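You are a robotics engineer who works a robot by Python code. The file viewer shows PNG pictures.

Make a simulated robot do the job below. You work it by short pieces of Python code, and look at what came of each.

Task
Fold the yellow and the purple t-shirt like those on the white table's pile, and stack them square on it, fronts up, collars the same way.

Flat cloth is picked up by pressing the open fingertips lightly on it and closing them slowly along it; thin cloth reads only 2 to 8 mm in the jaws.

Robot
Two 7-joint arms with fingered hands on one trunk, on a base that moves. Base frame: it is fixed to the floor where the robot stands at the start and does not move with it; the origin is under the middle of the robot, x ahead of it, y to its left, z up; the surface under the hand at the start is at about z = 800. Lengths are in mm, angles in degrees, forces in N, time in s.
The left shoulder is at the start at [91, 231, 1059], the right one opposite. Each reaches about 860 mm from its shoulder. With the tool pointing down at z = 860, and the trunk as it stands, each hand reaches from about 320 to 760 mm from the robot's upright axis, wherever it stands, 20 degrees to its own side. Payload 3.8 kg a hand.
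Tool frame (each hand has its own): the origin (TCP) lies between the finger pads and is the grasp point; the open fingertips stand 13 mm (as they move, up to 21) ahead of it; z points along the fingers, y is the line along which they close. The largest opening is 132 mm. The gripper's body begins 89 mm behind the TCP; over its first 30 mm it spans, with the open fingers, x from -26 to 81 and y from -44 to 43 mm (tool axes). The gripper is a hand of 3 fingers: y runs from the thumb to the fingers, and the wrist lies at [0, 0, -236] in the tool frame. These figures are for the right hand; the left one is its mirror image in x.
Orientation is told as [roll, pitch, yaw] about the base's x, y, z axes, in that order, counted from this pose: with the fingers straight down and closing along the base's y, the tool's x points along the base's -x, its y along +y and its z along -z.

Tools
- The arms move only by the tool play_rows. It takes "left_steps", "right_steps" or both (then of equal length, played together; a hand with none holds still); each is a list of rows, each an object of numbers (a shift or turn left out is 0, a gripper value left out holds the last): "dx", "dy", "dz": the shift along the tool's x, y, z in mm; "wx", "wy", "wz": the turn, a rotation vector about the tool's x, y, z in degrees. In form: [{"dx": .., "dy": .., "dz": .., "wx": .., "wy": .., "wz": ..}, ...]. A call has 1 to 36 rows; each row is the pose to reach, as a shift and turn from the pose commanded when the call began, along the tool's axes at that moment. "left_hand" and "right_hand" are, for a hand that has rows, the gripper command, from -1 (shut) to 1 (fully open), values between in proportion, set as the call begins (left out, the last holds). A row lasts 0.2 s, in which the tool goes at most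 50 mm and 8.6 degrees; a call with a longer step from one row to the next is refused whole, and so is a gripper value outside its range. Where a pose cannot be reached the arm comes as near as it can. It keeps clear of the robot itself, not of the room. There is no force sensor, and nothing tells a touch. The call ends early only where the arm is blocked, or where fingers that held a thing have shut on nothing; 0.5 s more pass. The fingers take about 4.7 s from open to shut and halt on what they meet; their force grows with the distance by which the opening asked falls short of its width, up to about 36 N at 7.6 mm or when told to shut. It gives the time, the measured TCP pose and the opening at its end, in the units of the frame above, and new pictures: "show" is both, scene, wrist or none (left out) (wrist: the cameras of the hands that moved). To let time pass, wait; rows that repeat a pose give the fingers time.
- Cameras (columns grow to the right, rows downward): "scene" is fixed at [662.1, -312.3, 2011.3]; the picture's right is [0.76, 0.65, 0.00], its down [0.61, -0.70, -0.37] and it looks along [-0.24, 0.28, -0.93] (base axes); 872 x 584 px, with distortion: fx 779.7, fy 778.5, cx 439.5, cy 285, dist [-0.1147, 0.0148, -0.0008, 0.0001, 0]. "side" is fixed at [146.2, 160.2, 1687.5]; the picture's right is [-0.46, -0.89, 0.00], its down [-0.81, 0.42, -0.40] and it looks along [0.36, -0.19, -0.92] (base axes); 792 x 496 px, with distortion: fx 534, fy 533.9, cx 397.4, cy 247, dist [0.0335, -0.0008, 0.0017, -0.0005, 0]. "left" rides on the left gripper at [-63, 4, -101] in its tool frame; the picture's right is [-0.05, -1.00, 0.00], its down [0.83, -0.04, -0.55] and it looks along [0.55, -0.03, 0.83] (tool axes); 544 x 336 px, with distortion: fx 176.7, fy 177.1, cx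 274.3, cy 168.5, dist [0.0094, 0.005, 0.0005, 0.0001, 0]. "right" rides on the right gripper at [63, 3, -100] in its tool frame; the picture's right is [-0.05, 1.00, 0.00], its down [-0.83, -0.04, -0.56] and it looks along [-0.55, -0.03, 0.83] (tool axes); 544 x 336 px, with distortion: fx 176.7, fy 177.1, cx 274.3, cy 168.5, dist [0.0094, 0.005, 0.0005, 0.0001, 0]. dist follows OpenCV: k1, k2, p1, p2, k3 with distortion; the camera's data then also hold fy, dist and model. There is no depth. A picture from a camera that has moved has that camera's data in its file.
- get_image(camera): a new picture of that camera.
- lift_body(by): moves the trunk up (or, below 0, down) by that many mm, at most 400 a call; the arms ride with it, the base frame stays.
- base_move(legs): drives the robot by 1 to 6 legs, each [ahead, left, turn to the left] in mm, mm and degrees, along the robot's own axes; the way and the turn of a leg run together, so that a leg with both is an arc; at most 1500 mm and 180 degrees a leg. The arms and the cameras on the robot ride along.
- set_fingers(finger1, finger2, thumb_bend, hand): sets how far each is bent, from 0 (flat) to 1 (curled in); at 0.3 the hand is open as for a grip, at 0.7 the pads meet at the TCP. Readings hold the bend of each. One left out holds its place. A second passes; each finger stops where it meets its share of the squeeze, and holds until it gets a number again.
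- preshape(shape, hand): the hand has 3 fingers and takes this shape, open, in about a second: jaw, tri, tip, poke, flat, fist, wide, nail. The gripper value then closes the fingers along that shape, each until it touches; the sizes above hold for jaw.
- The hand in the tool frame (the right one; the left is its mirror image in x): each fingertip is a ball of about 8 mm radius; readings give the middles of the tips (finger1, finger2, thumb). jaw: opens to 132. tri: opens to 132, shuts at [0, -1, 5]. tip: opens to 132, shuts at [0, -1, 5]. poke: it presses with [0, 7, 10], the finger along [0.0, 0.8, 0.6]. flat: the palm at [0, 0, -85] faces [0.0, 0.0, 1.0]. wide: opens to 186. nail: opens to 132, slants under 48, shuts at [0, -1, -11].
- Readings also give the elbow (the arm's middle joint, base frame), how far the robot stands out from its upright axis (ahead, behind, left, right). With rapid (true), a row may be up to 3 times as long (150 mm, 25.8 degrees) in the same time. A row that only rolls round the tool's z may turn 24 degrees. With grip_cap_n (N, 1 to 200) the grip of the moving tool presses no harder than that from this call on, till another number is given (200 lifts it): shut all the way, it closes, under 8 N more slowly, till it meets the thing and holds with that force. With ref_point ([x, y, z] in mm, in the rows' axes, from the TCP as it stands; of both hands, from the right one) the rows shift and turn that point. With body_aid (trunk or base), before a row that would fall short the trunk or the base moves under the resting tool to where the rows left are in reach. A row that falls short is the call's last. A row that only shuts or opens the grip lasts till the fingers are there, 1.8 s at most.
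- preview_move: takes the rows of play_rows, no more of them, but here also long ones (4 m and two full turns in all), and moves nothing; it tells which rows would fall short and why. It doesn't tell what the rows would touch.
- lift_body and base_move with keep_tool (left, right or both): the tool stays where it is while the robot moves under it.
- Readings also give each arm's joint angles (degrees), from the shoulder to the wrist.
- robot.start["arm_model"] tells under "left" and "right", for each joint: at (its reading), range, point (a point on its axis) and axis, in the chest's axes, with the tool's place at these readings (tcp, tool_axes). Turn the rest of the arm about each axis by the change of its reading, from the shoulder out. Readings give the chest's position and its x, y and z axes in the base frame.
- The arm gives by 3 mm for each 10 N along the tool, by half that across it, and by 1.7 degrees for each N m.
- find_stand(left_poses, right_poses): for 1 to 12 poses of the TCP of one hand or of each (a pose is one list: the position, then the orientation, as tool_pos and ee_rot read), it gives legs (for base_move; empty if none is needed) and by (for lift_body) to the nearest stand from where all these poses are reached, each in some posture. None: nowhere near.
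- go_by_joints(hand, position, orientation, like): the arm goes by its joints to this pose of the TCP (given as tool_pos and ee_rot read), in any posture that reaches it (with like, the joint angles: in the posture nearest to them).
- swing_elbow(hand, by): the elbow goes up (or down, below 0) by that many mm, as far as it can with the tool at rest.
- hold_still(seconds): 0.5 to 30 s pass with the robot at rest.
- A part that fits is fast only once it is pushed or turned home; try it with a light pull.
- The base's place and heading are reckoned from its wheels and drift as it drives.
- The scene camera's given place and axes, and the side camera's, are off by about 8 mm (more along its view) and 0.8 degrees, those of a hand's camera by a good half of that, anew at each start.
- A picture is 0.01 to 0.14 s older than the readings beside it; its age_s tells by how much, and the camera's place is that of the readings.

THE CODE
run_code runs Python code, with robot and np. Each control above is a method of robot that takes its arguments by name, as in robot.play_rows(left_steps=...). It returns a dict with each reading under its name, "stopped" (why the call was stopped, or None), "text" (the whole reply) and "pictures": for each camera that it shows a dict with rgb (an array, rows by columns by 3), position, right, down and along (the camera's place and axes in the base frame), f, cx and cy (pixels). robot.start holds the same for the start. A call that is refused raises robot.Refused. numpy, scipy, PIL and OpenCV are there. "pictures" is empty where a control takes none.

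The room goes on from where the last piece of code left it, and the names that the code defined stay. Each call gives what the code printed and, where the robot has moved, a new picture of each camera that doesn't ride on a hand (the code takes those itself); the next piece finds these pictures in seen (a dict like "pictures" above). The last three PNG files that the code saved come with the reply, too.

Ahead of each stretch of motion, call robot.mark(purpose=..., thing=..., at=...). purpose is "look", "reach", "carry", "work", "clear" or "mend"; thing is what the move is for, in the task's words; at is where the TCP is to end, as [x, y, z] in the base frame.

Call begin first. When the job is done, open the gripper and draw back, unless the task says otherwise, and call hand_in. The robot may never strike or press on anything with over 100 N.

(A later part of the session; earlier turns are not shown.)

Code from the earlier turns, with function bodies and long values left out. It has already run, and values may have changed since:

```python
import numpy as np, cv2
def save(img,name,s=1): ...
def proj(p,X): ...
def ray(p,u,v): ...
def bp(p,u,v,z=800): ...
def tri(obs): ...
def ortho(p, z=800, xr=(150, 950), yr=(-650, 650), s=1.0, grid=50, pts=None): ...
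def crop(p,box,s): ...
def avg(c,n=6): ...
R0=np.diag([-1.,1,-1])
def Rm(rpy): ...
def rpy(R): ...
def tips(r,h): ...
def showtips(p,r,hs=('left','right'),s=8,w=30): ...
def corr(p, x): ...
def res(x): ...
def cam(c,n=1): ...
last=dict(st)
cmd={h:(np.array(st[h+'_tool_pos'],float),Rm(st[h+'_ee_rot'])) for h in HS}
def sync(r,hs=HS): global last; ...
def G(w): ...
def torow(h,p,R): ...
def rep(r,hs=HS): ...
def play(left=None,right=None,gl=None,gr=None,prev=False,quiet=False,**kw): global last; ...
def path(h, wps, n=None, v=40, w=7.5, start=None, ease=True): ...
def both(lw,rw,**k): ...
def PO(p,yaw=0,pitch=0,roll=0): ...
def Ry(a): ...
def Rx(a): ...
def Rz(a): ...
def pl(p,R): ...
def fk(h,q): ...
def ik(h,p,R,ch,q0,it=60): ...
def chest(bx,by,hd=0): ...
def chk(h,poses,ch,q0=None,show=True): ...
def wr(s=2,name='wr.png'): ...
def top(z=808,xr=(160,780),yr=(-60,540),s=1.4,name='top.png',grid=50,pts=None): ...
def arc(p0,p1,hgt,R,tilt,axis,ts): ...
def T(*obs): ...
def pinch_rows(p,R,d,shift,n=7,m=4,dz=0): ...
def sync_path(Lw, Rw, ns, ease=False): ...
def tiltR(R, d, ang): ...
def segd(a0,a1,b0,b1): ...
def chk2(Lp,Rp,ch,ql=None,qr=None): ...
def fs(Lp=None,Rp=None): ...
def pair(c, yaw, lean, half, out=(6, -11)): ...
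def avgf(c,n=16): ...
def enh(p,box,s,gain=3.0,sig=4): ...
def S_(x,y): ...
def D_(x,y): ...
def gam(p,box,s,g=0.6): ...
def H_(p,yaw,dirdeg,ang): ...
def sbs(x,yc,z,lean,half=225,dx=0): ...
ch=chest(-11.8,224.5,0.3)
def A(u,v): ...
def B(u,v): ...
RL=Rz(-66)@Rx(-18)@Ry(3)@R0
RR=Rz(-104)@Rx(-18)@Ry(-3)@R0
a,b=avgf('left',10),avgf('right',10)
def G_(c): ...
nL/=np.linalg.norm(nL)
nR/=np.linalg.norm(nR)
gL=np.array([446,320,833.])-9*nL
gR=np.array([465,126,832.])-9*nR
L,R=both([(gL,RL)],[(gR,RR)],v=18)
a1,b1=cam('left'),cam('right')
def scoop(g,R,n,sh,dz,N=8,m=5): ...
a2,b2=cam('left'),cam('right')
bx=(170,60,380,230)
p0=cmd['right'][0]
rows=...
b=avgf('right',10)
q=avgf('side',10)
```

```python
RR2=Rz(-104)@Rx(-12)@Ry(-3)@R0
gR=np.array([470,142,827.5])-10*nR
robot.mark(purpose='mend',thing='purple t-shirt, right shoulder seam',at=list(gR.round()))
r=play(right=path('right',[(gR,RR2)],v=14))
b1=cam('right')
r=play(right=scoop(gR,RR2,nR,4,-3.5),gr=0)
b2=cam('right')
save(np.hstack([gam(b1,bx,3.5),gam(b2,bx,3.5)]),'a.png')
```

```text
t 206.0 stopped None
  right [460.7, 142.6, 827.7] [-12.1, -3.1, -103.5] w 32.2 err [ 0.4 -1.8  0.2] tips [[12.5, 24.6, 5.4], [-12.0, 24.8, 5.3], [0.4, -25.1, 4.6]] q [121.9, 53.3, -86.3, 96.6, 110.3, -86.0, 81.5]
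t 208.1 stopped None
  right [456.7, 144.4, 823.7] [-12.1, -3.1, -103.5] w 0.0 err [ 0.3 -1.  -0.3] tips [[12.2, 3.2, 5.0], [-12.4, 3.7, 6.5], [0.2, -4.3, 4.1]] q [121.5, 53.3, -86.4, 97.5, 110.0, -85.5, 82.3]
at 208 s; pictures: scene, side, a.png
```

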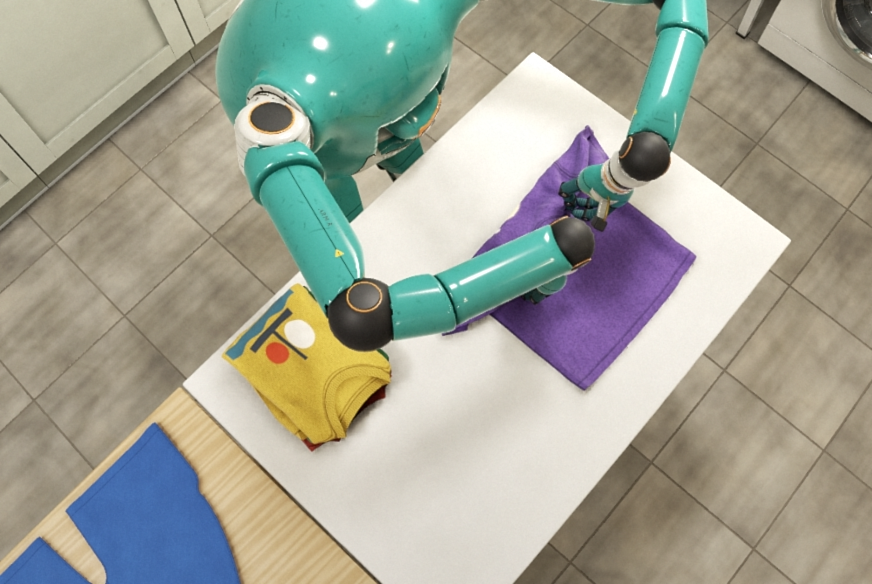

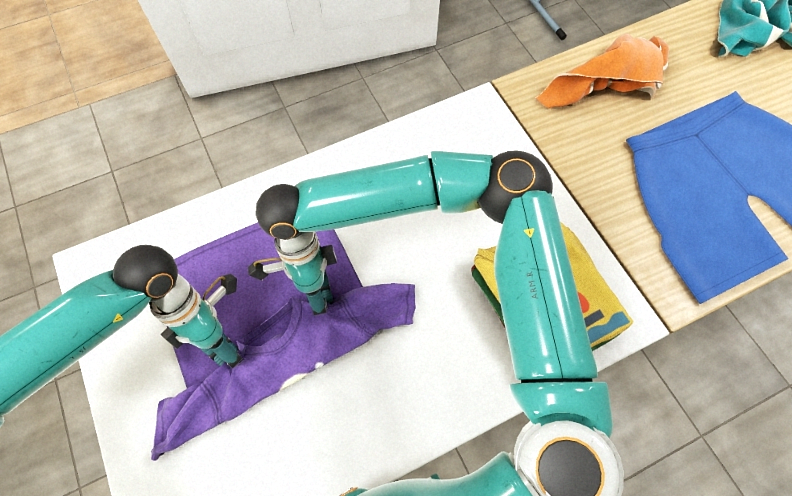

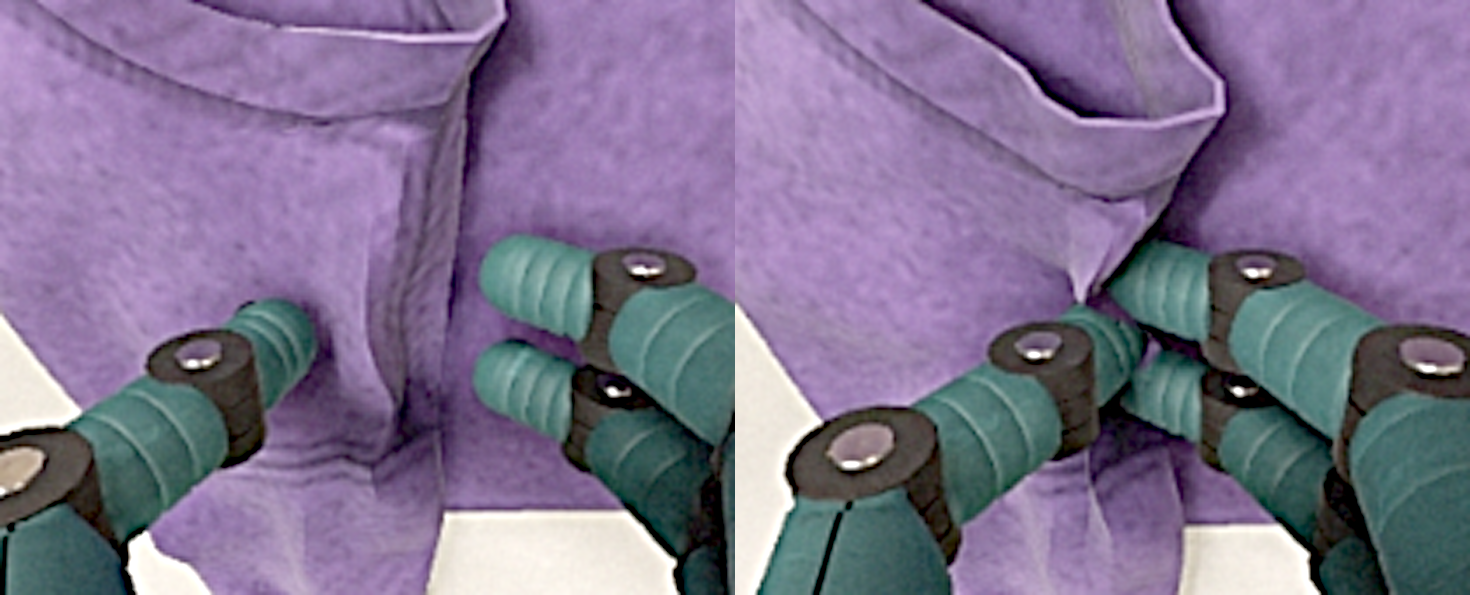

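```python
robot.mark(purpose='work',thing='purple t-shirt, turn the shoulder part back flat',at=[258,315,829])
Lw=[(np.array([412,314,868.]),Rz(-72)@Rx(-14)@Ry(3)@R0),(np.array([352,314,903.]),Rz(-82)@Rx(-10)@Ry(2)@R0)]
Rw=[(np.array([428,141,872.]),Rz(-101)@Rx(-11)@Ry(-3)@R0),(np.array([358,136,912.]),Rz(-96)@Rx(-10)@Ry(-2)@R0)]
L,R=sync_path(Lw,Rw,[3,3])
Le=[(np.array([305,315,868.]),Rz(-92)@Rx(-10)@Ry(0)@R0),(np.array([260,315,829.]),Rz(-100)@Rx(-14)@Ry(0)@R0)]
Re=[(np.array([305,135,870.]),Rz(-87)@Rx(-10)@Ry(0)@R0),(np.array([256,134,829.]),Rz(-80)@Rx(-14)@Ry(0)@R0)]
chk2(Lw+Le,Rw+Re,ch)
r=play(left=L,right=R)
a,b=wr()
```

```text
[412. 314. 868.] [428. 141. 872.] e 0 0 d 174 [125.  59. -83. 108. -64.  87. -88.] [126.  57. -84. 106. 114. -88.  86.]
   [352. 314. 903.] [358. 136. 912.] e 0 0 d 172 [130.  62. -80. 122. -62.  87. -85.] [131.  62. -79. 121. 119. -88.  92.]
   [305. 315. 868.] [305. 135. 870.] e 0 0 d 177 [127.  62. -80. 133. -67.  81. -86.] [127.  62. -80. 133. 114. -82.  94.]
   [260. 315. 829.] [256. 134. 829.] e 0 0 d 161 [123.  58. -83. 138. -71.  78. -86.] [123.  58. -83. 139. 109. -78.  95.]
t 210.1 stopped None
  left [352.8, 313.5, 902.8] [-10.2, 2.1, -82.3] w 0.0 err [ 0.8 -0.5 -0.2] tips [[-12.7, 1.9, 4.9], [11.5, 1.2, 5.0], [-0.8, -7.9, 4.1]] q [130.1, 61.4, -80.1, 120.7, -62.5, 87.2, -85.6]
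  right [358.0, 134.6, 912.2] [-10.0, -2.1, -95.8] w 0.0 err [ 0.  -1.4  0.2] tips [[11.9, 2.0, 5.3], [-12.4, 3.7, 6.5], [-0.1, -2.7, 2.4]] q [132.0, 62.6, -81.3, 119.9, 118.8, -87.8, 90.8]
at 211 s; pictures: scene, side, wr.png
```

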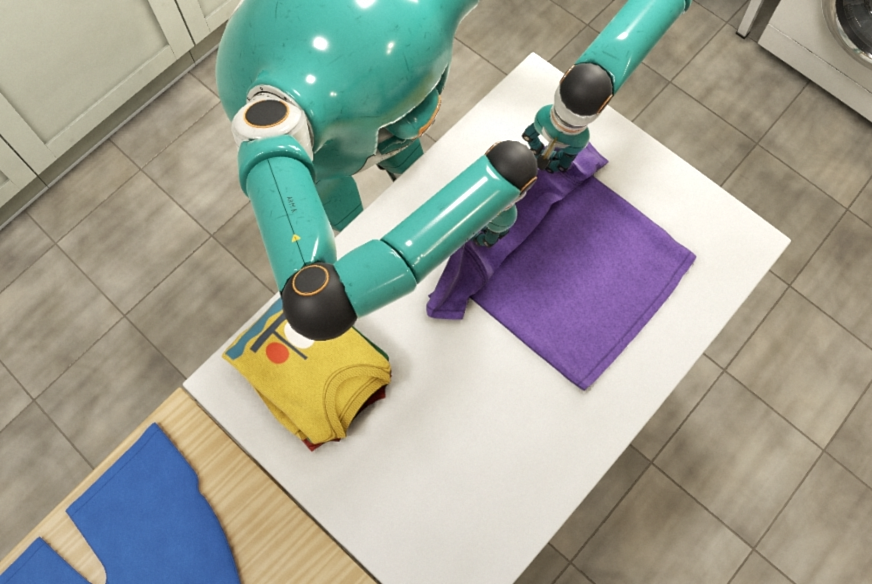

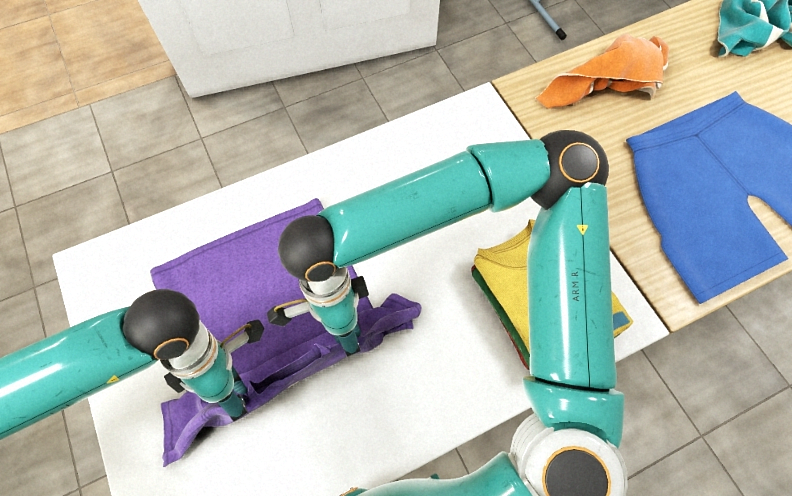

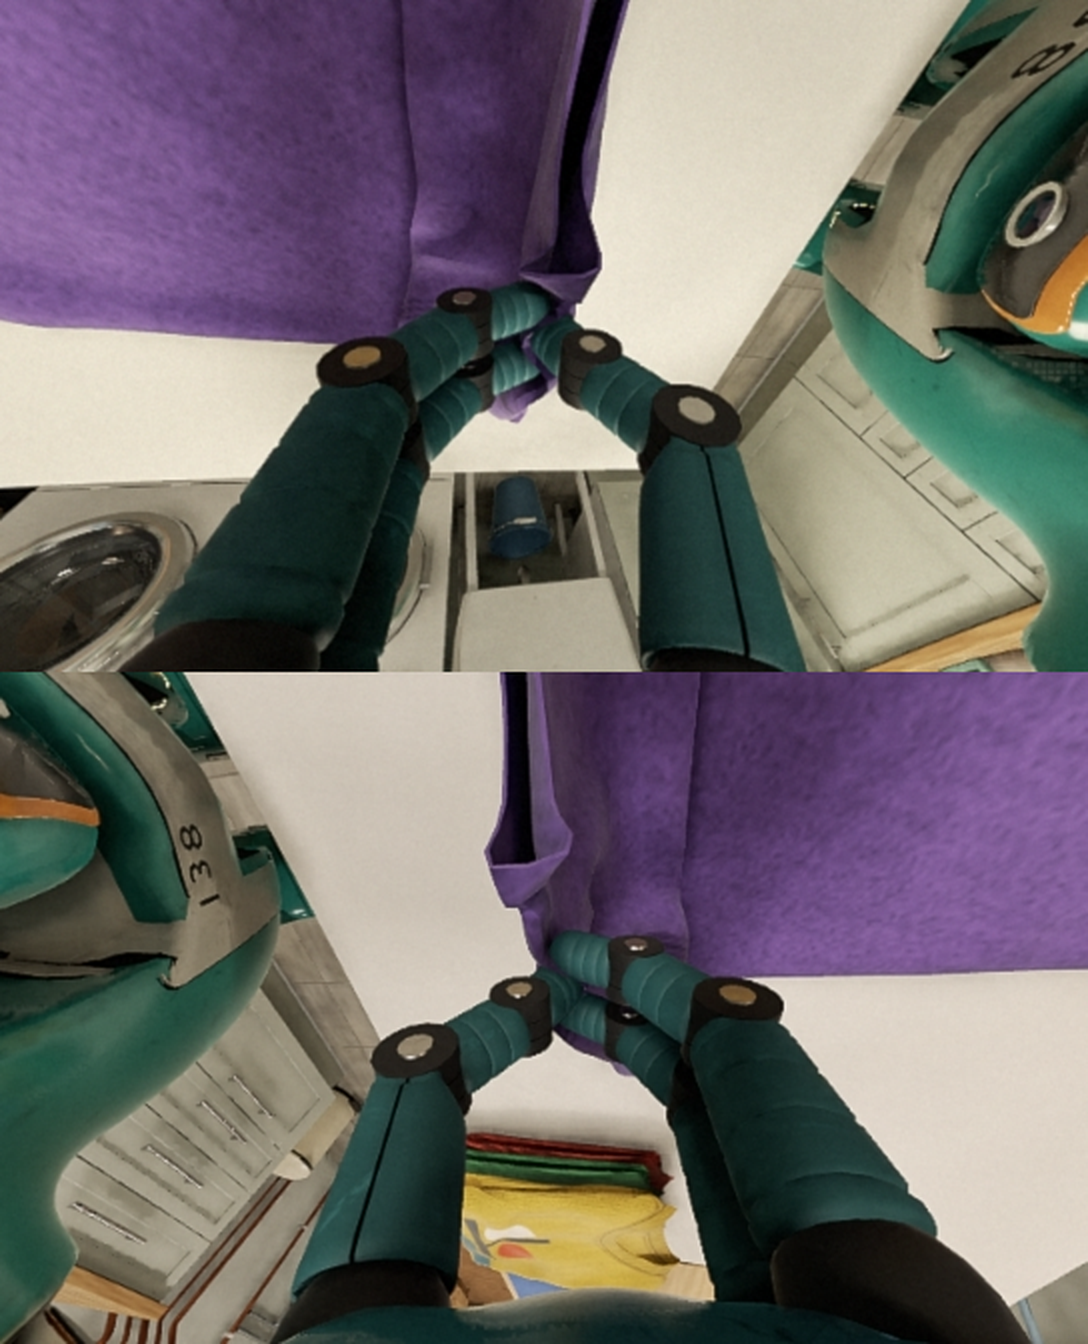

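```python
Le=[(np.array([300,315,878.]),Rz(-92)@Rx(-10)@Ry(0)@R0),(np.array([252,315,842.]),Rz(-100)@Rx(-15)@Ry(0)@R0)]
Re=[(np.array([300,135,880.]),Rz(-87)@Rx(-10)@Ry(0)@R0),(np.array([248,134,842.]),Rz(-80)@Rx(-15)@Ry(0)@R0)]
L,R=sync_path(Le,Re,[3,4])
r=play(left=L,right=R)
p,q=top(z=812,xr=(160,720),yr=(-60,500),s=1.4)
a,b=wr()
```

```text
t 212.6 stopped None
  left [252.6, 313.7, 842.2] [-14.8, 0.0, -100.0] w 0.0 err [ 0.6 -1.3  0.2] tips [[-11.5, 1.0, 4.2], [11.5, 1.2, 5.0], [-0.3, -7.6, 2.8]] q [123.7, 57.4, -81.2, 137.4, -67.7, 79.4, -86.0]
  right [248.3, 132.5, 841.7] [-15.2, 0.1, -80.1] w 0.0 err [ 0.3 -1.5 -0.3] tips [[11.8, 1.9, 3.8], [-12.4, 3.7, 6.5], [0.4, -1.7, 2.8]] q [124.2, 59.1, -82.2, 138.9, 112.7, -78.6, 93.5]
at 214 s; pictures: scene, side, top.png, wr.png
```

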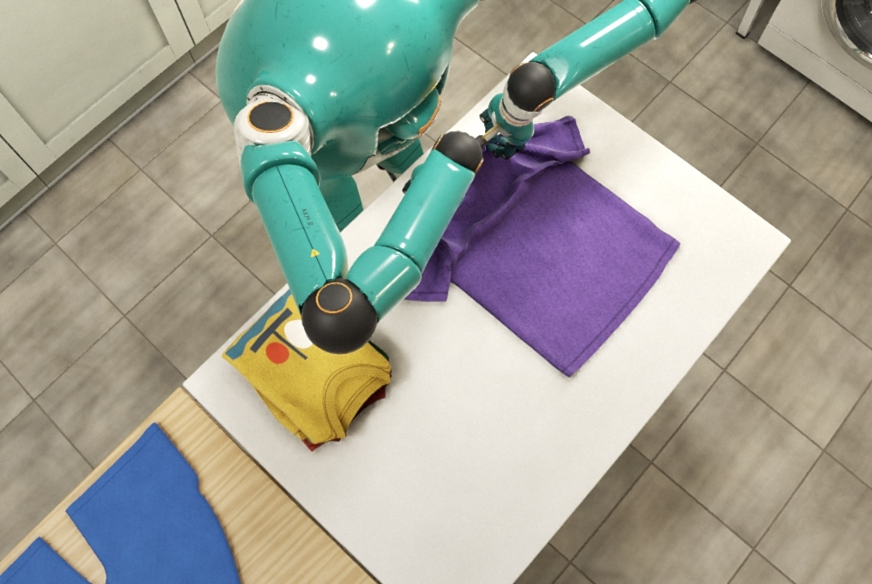

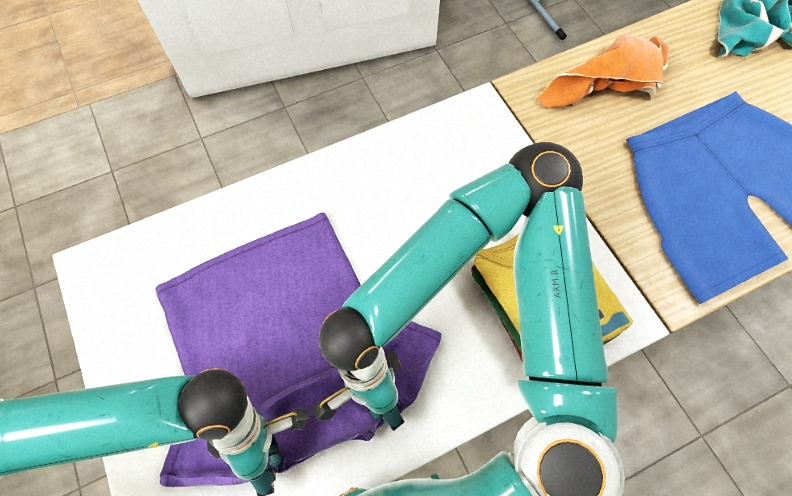

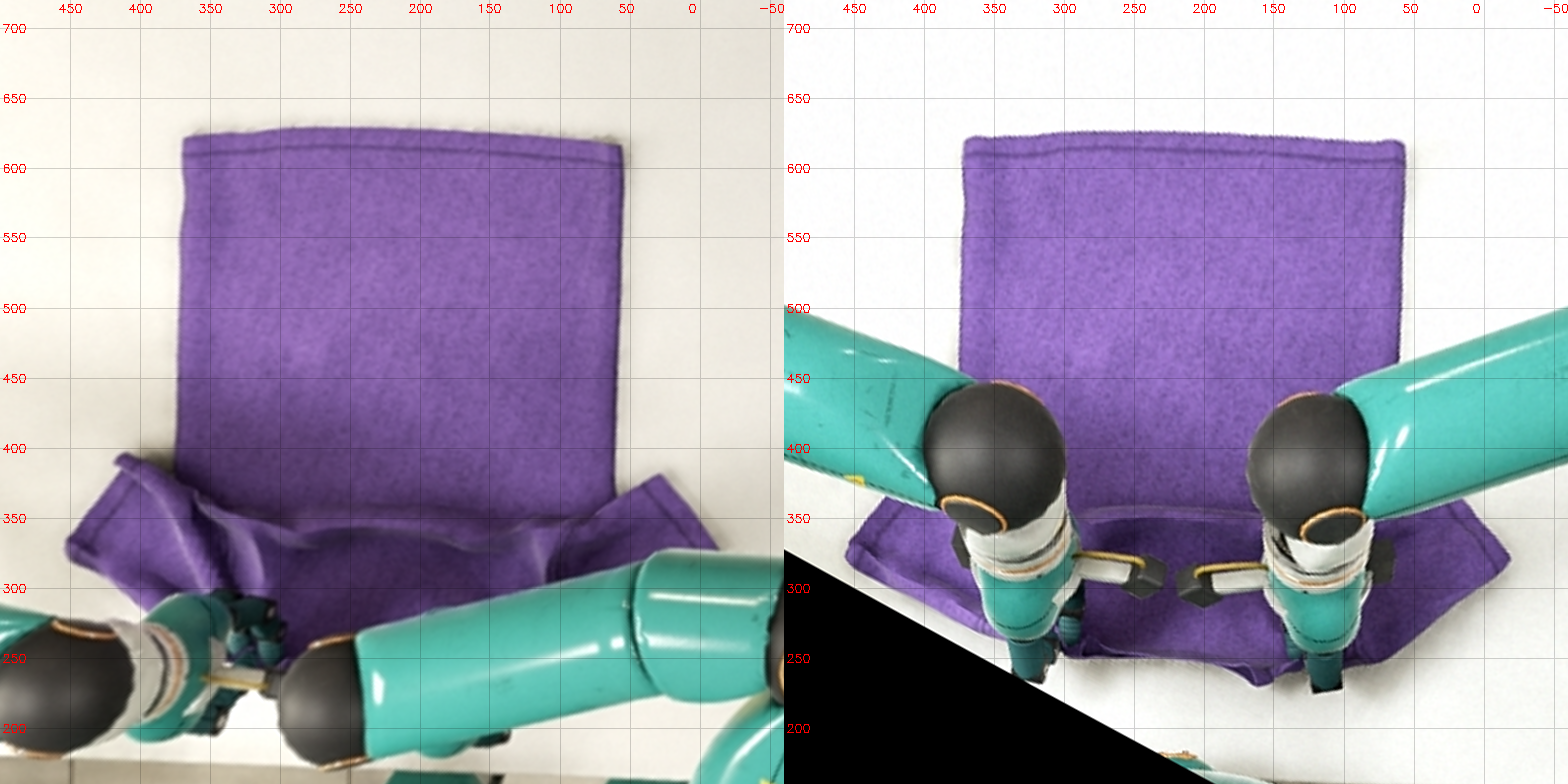

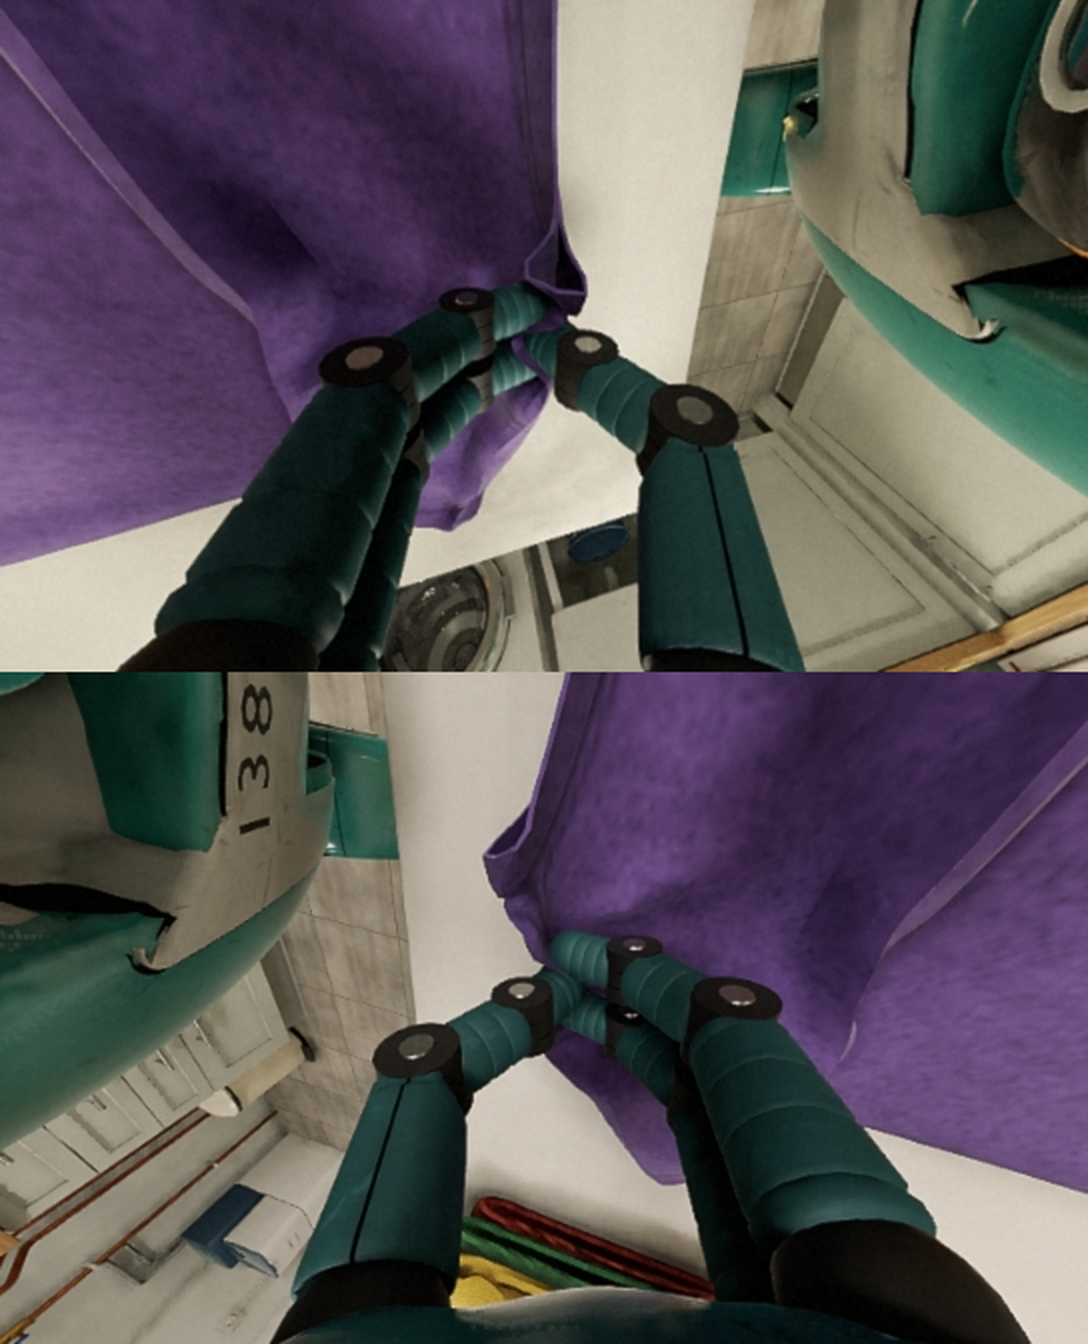

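```python
RLe=Rz(-100)@Rx(-18)@R0; RRe=Rz(-80)@Rx(-18)@R0
RLe2=Rz(-100)@Rx(-26)@R0; RRe2=Rz(-80)@Rx(-26)@R0
Lw=[(np.array([248,315,830.]),RLe),(np.array([236,316,834.]),RLe),(np.array([205,319,836.]),RLe2),(np.array([200,335,880.]),RLe2)]
Rw=[(np.array([244,134,830.]),RRe),(np.array([232,133,834.]),RRe),(np.array([201,130,836.]),RRe2),(np.array([196,112,880.]),RRe2)]
chk2(Lw,Rw,ch)
L,R=sync_path(Lw,Rw,[2,5,3,3])
play(left=L,right=R,prev=True)
```

```text
[248. 315. 830.] [244. 134. 830.] e 0 0 d 156 [122.  57. -82. 137. -67.  79. -87.] [123.  57. -83. 138. 113. -78.  94.]
   [236. 316. 834.] [232. 133. 834.] e 0 0 d 158 [122.  57. -82. 139. -67.  78. -85.] [123.  57. -83. 141. 113. -77.  96.]
   [205. 319. 836.] [201. 130. 836.] e 0 0 d 153 [120.  56. -82. 139. -61.  78. -85.] [121.  56. -83. 140. 119. -76.  95.]
   [200. 335. 880.] [196. 112. 880.] e 0 0 d 187 [125.  61. -77. 141. -52.  81. -87.] [106.  55. -56. 142. 125. -94. 104.]
every row is in reach
left fingertips at the last pose, as now bent (base frame): [[197.0, 323.0, 875.0], [202.0, 346.0, 874.0], [193.0, 336.0, 880.0]]
right fingertips at the last pose, as now bent (base frame): [[194.0, 123.0, 875.0], [198.0, 99.0, 873.0], [193.0, 110.0, 878.0]]
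at 214 s; pictures: scene, side
```

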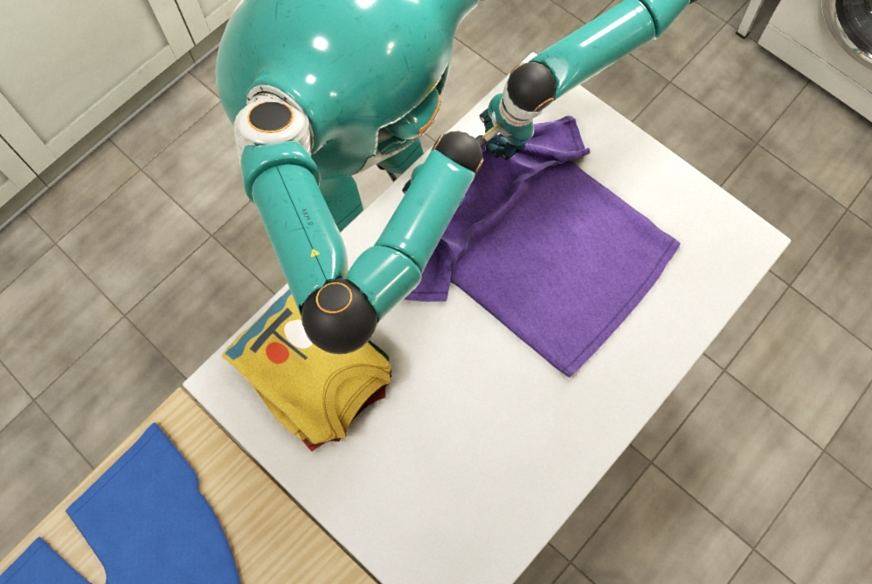

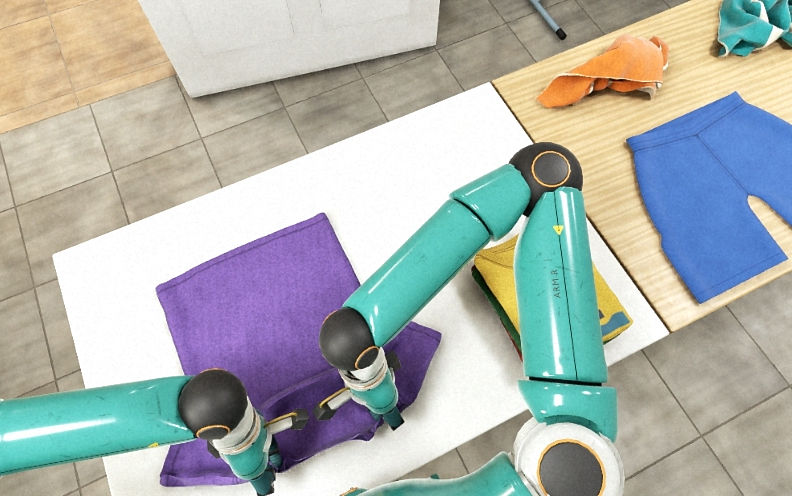

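```python
r=play(left=L[:2],right=R[:2],quiet=True)
robot.mark(purpose='clear',thing='purple t-shirt, shoulders',at=[205,330,870])
Lw2=Lw[1:3]+[(np.array([212,335,880.]),RLe2)]; Rw2=Rw[1:3]+[(np.array([208,112,880.]),RRe2)]
L,R=sync_path(Lw2,Rw2,[5,3,3])
r=play(left=L,right=R,gl=32,gr=32)
p,q=top(z=812,xr=(160,720),yr=(-60,500),s=1.4)
a,b=wr()
```

```text
t 218.0 stopped None
  left [211.9, 334.4, 880.1] [-26.1, 0.0, -100.0] w 32.8 err [-0.1 -0.6  0.1] tips [[-11.8, 23.9, 5.0], [11.7, 23.9, 5.5], [-0.1, -24.9, 4.7]] q [123.8, 60.9, -77.2, 138.0, -52.5, 82.4, -89.3]
  right [207.7, 110.8, 880.2] [-25.9, 0.2, -80.2] w 33.3 err [-0.3 -1.2  0.2] tips [[11.0, 24.1, 4.8], [-11.8, 24.3, 5.3], [0.3, -24.7, 3.1]] q [125.3, 63.5, -78.9, 140.0, 128.0, -81.0, 89.8]
at 218 s; pictures: scene, side, top.png, wr.png
```

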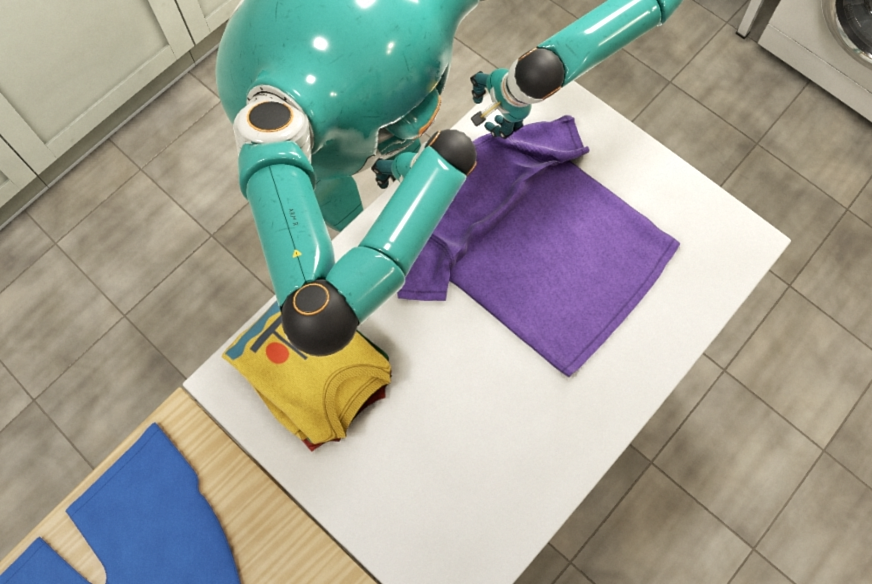

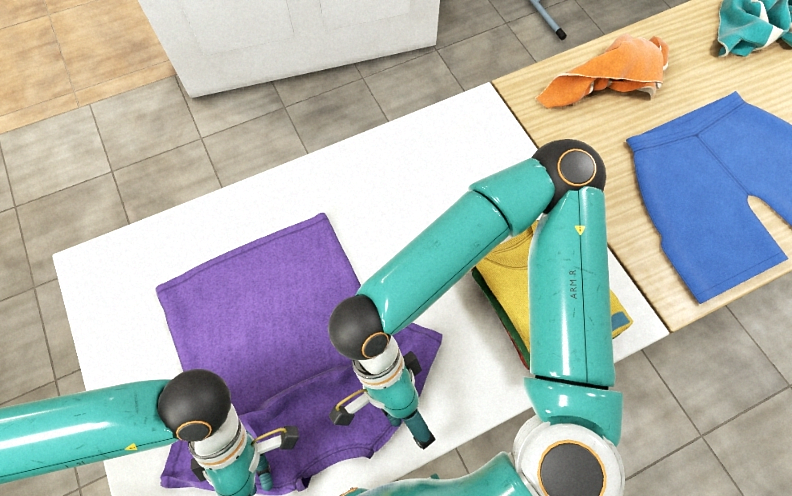

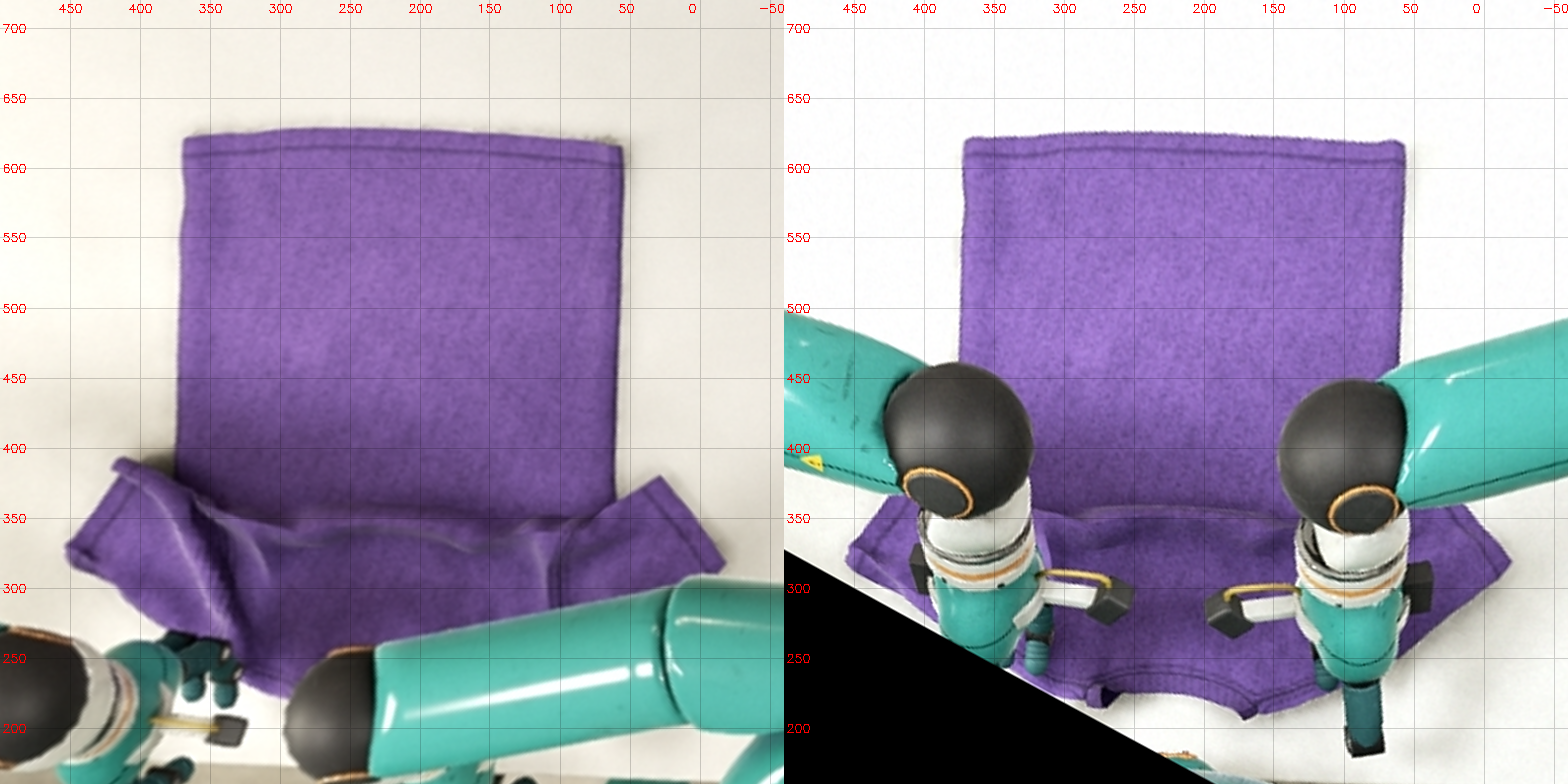

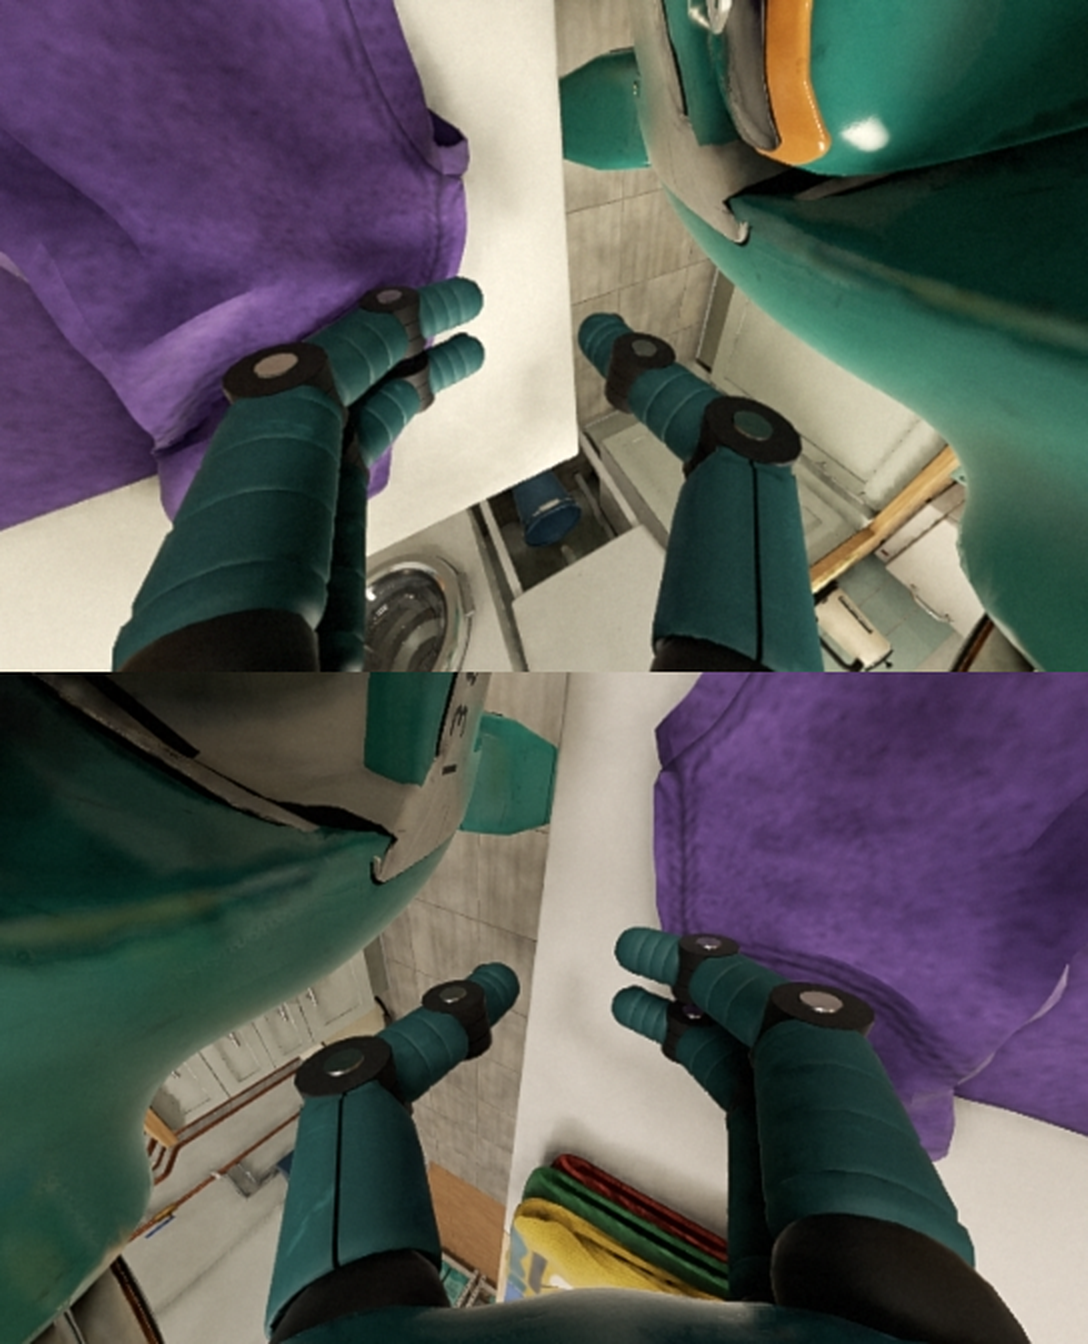

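```python
p,q=avgf('scene',12),avgf('side',12); a,b=avgf('left',8),avgf('right',8)
save(gam(p,(390,105,610,315),5.5),'a.png')
save(gam(q,(150,310,460,496),4.5),'b.png')
save(np.hstack([gam(a,(0,0,260,280),3),gam(b,(300,0,544,280),3)]),'c.png')
```

```text
at 218 s; pictures: a.png, b.png, c.png
```

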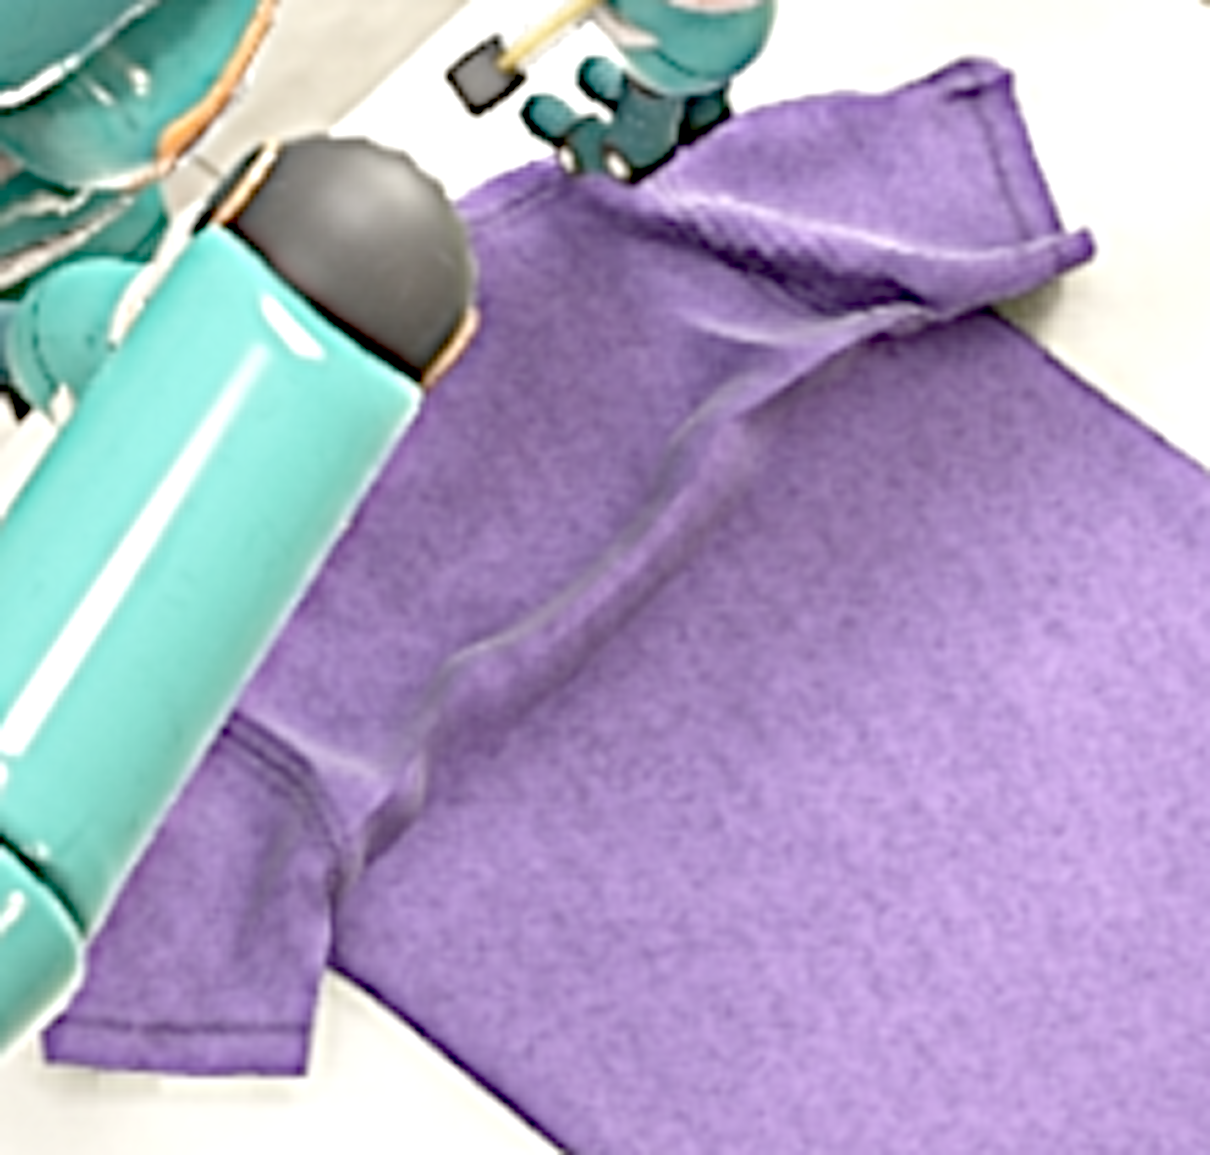

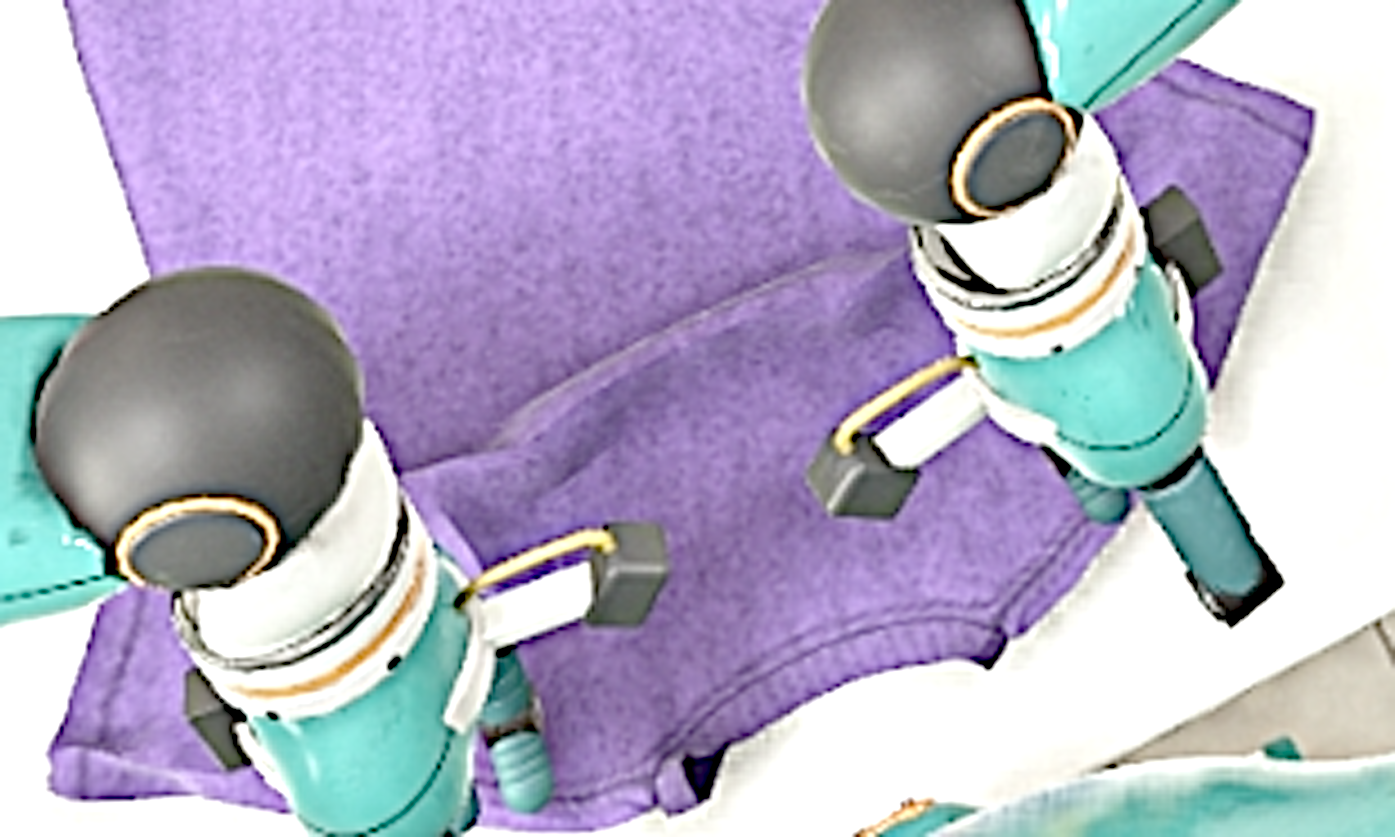

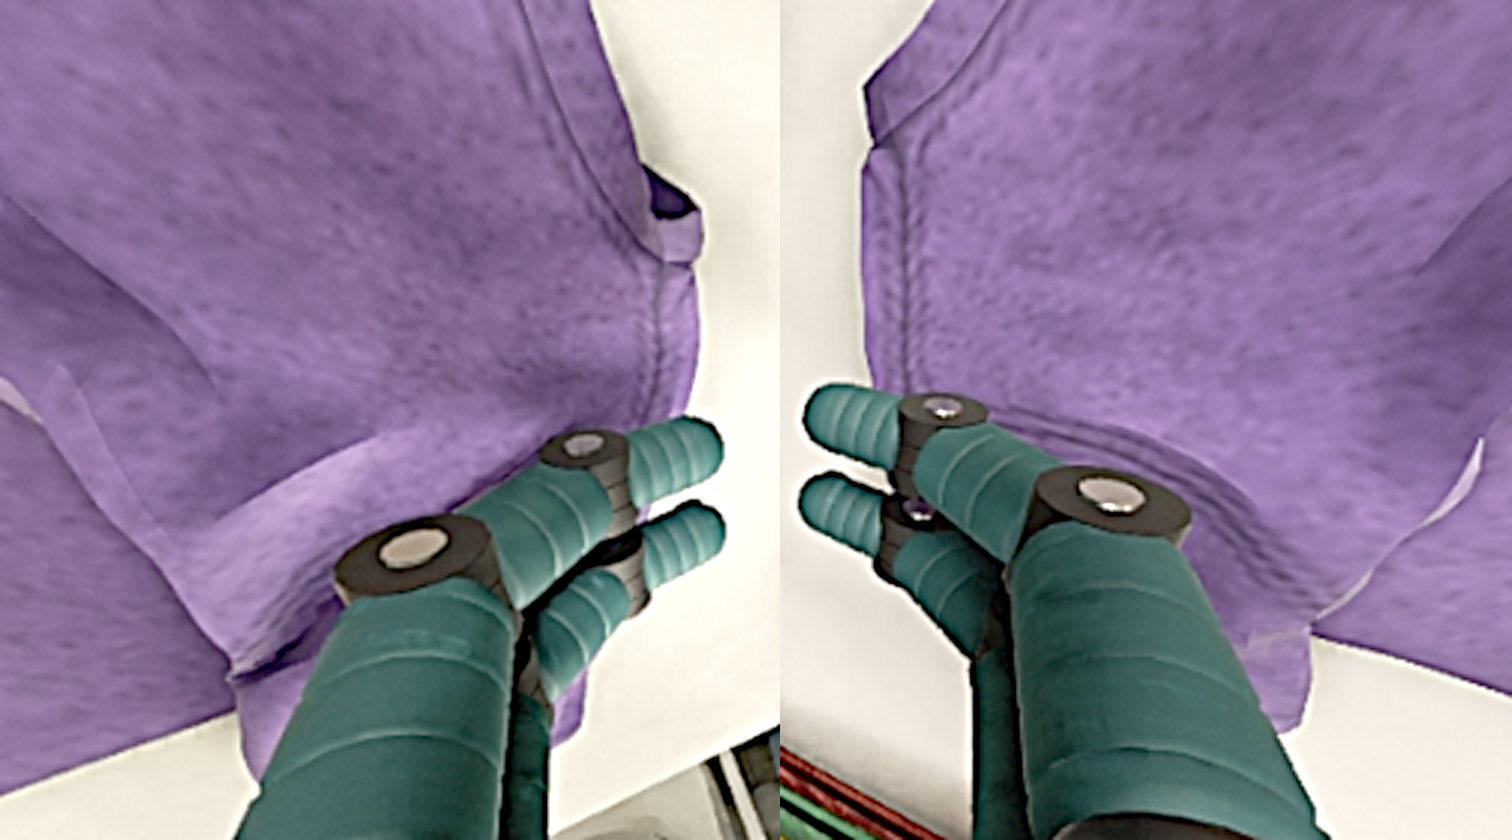

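```python
save(np.hstack([ortho(G_(a),811,(180,400),(130,390),3,20),ortho(G_(b),811,(180,400),(50,310),3,20)]),'a.png')
save(np.hstack([ortho(G_(p),811,(180,420),(240,480),3.2,20),ortho(G_(q),811,(180,420),(120,480),3.2,20)]),'b.png')
save(np.vstack([ortho(G_(p),811,(570,660),(30,400),4,20),ortho(G_(q),811,(570,660),(30,400),4,20)]),'c.png')
print(tips(last,'left'),tips(last,'right'))
def A(u,v): return (p,390+u/5.5,105+v/5.5)
def B(u,v): return (q,150+u/4.5,310+v/4.5)
print(T(A(545,115),B(525,787)), T(A(1005,70),B(50,755)), T(A(45,1060),B(1315,112)),T(A(305,1075),B(1180,62)))
```

```text
[[228.8 319.4 865.1]
 [232.7 342.6 864.6]
 [187.8 338.5 886.8]] [[225.1 125.  865.4]
 [229.  102.6 864.8]
 [184.4 107.1 888.2]]
(array([240.7, 311.4, 862.4]), array([0.2, 0.2])) (array([328.5, 452.2, 812.8]), array([0.4, 0.4])) (array([317.8, -19. , 814.8]), array([0., 0.])) (array([369.2,  22.4, 801.7]), array([12.3, 12.3]))
at 218 s; pictures: a.png, b.png, c.png
```

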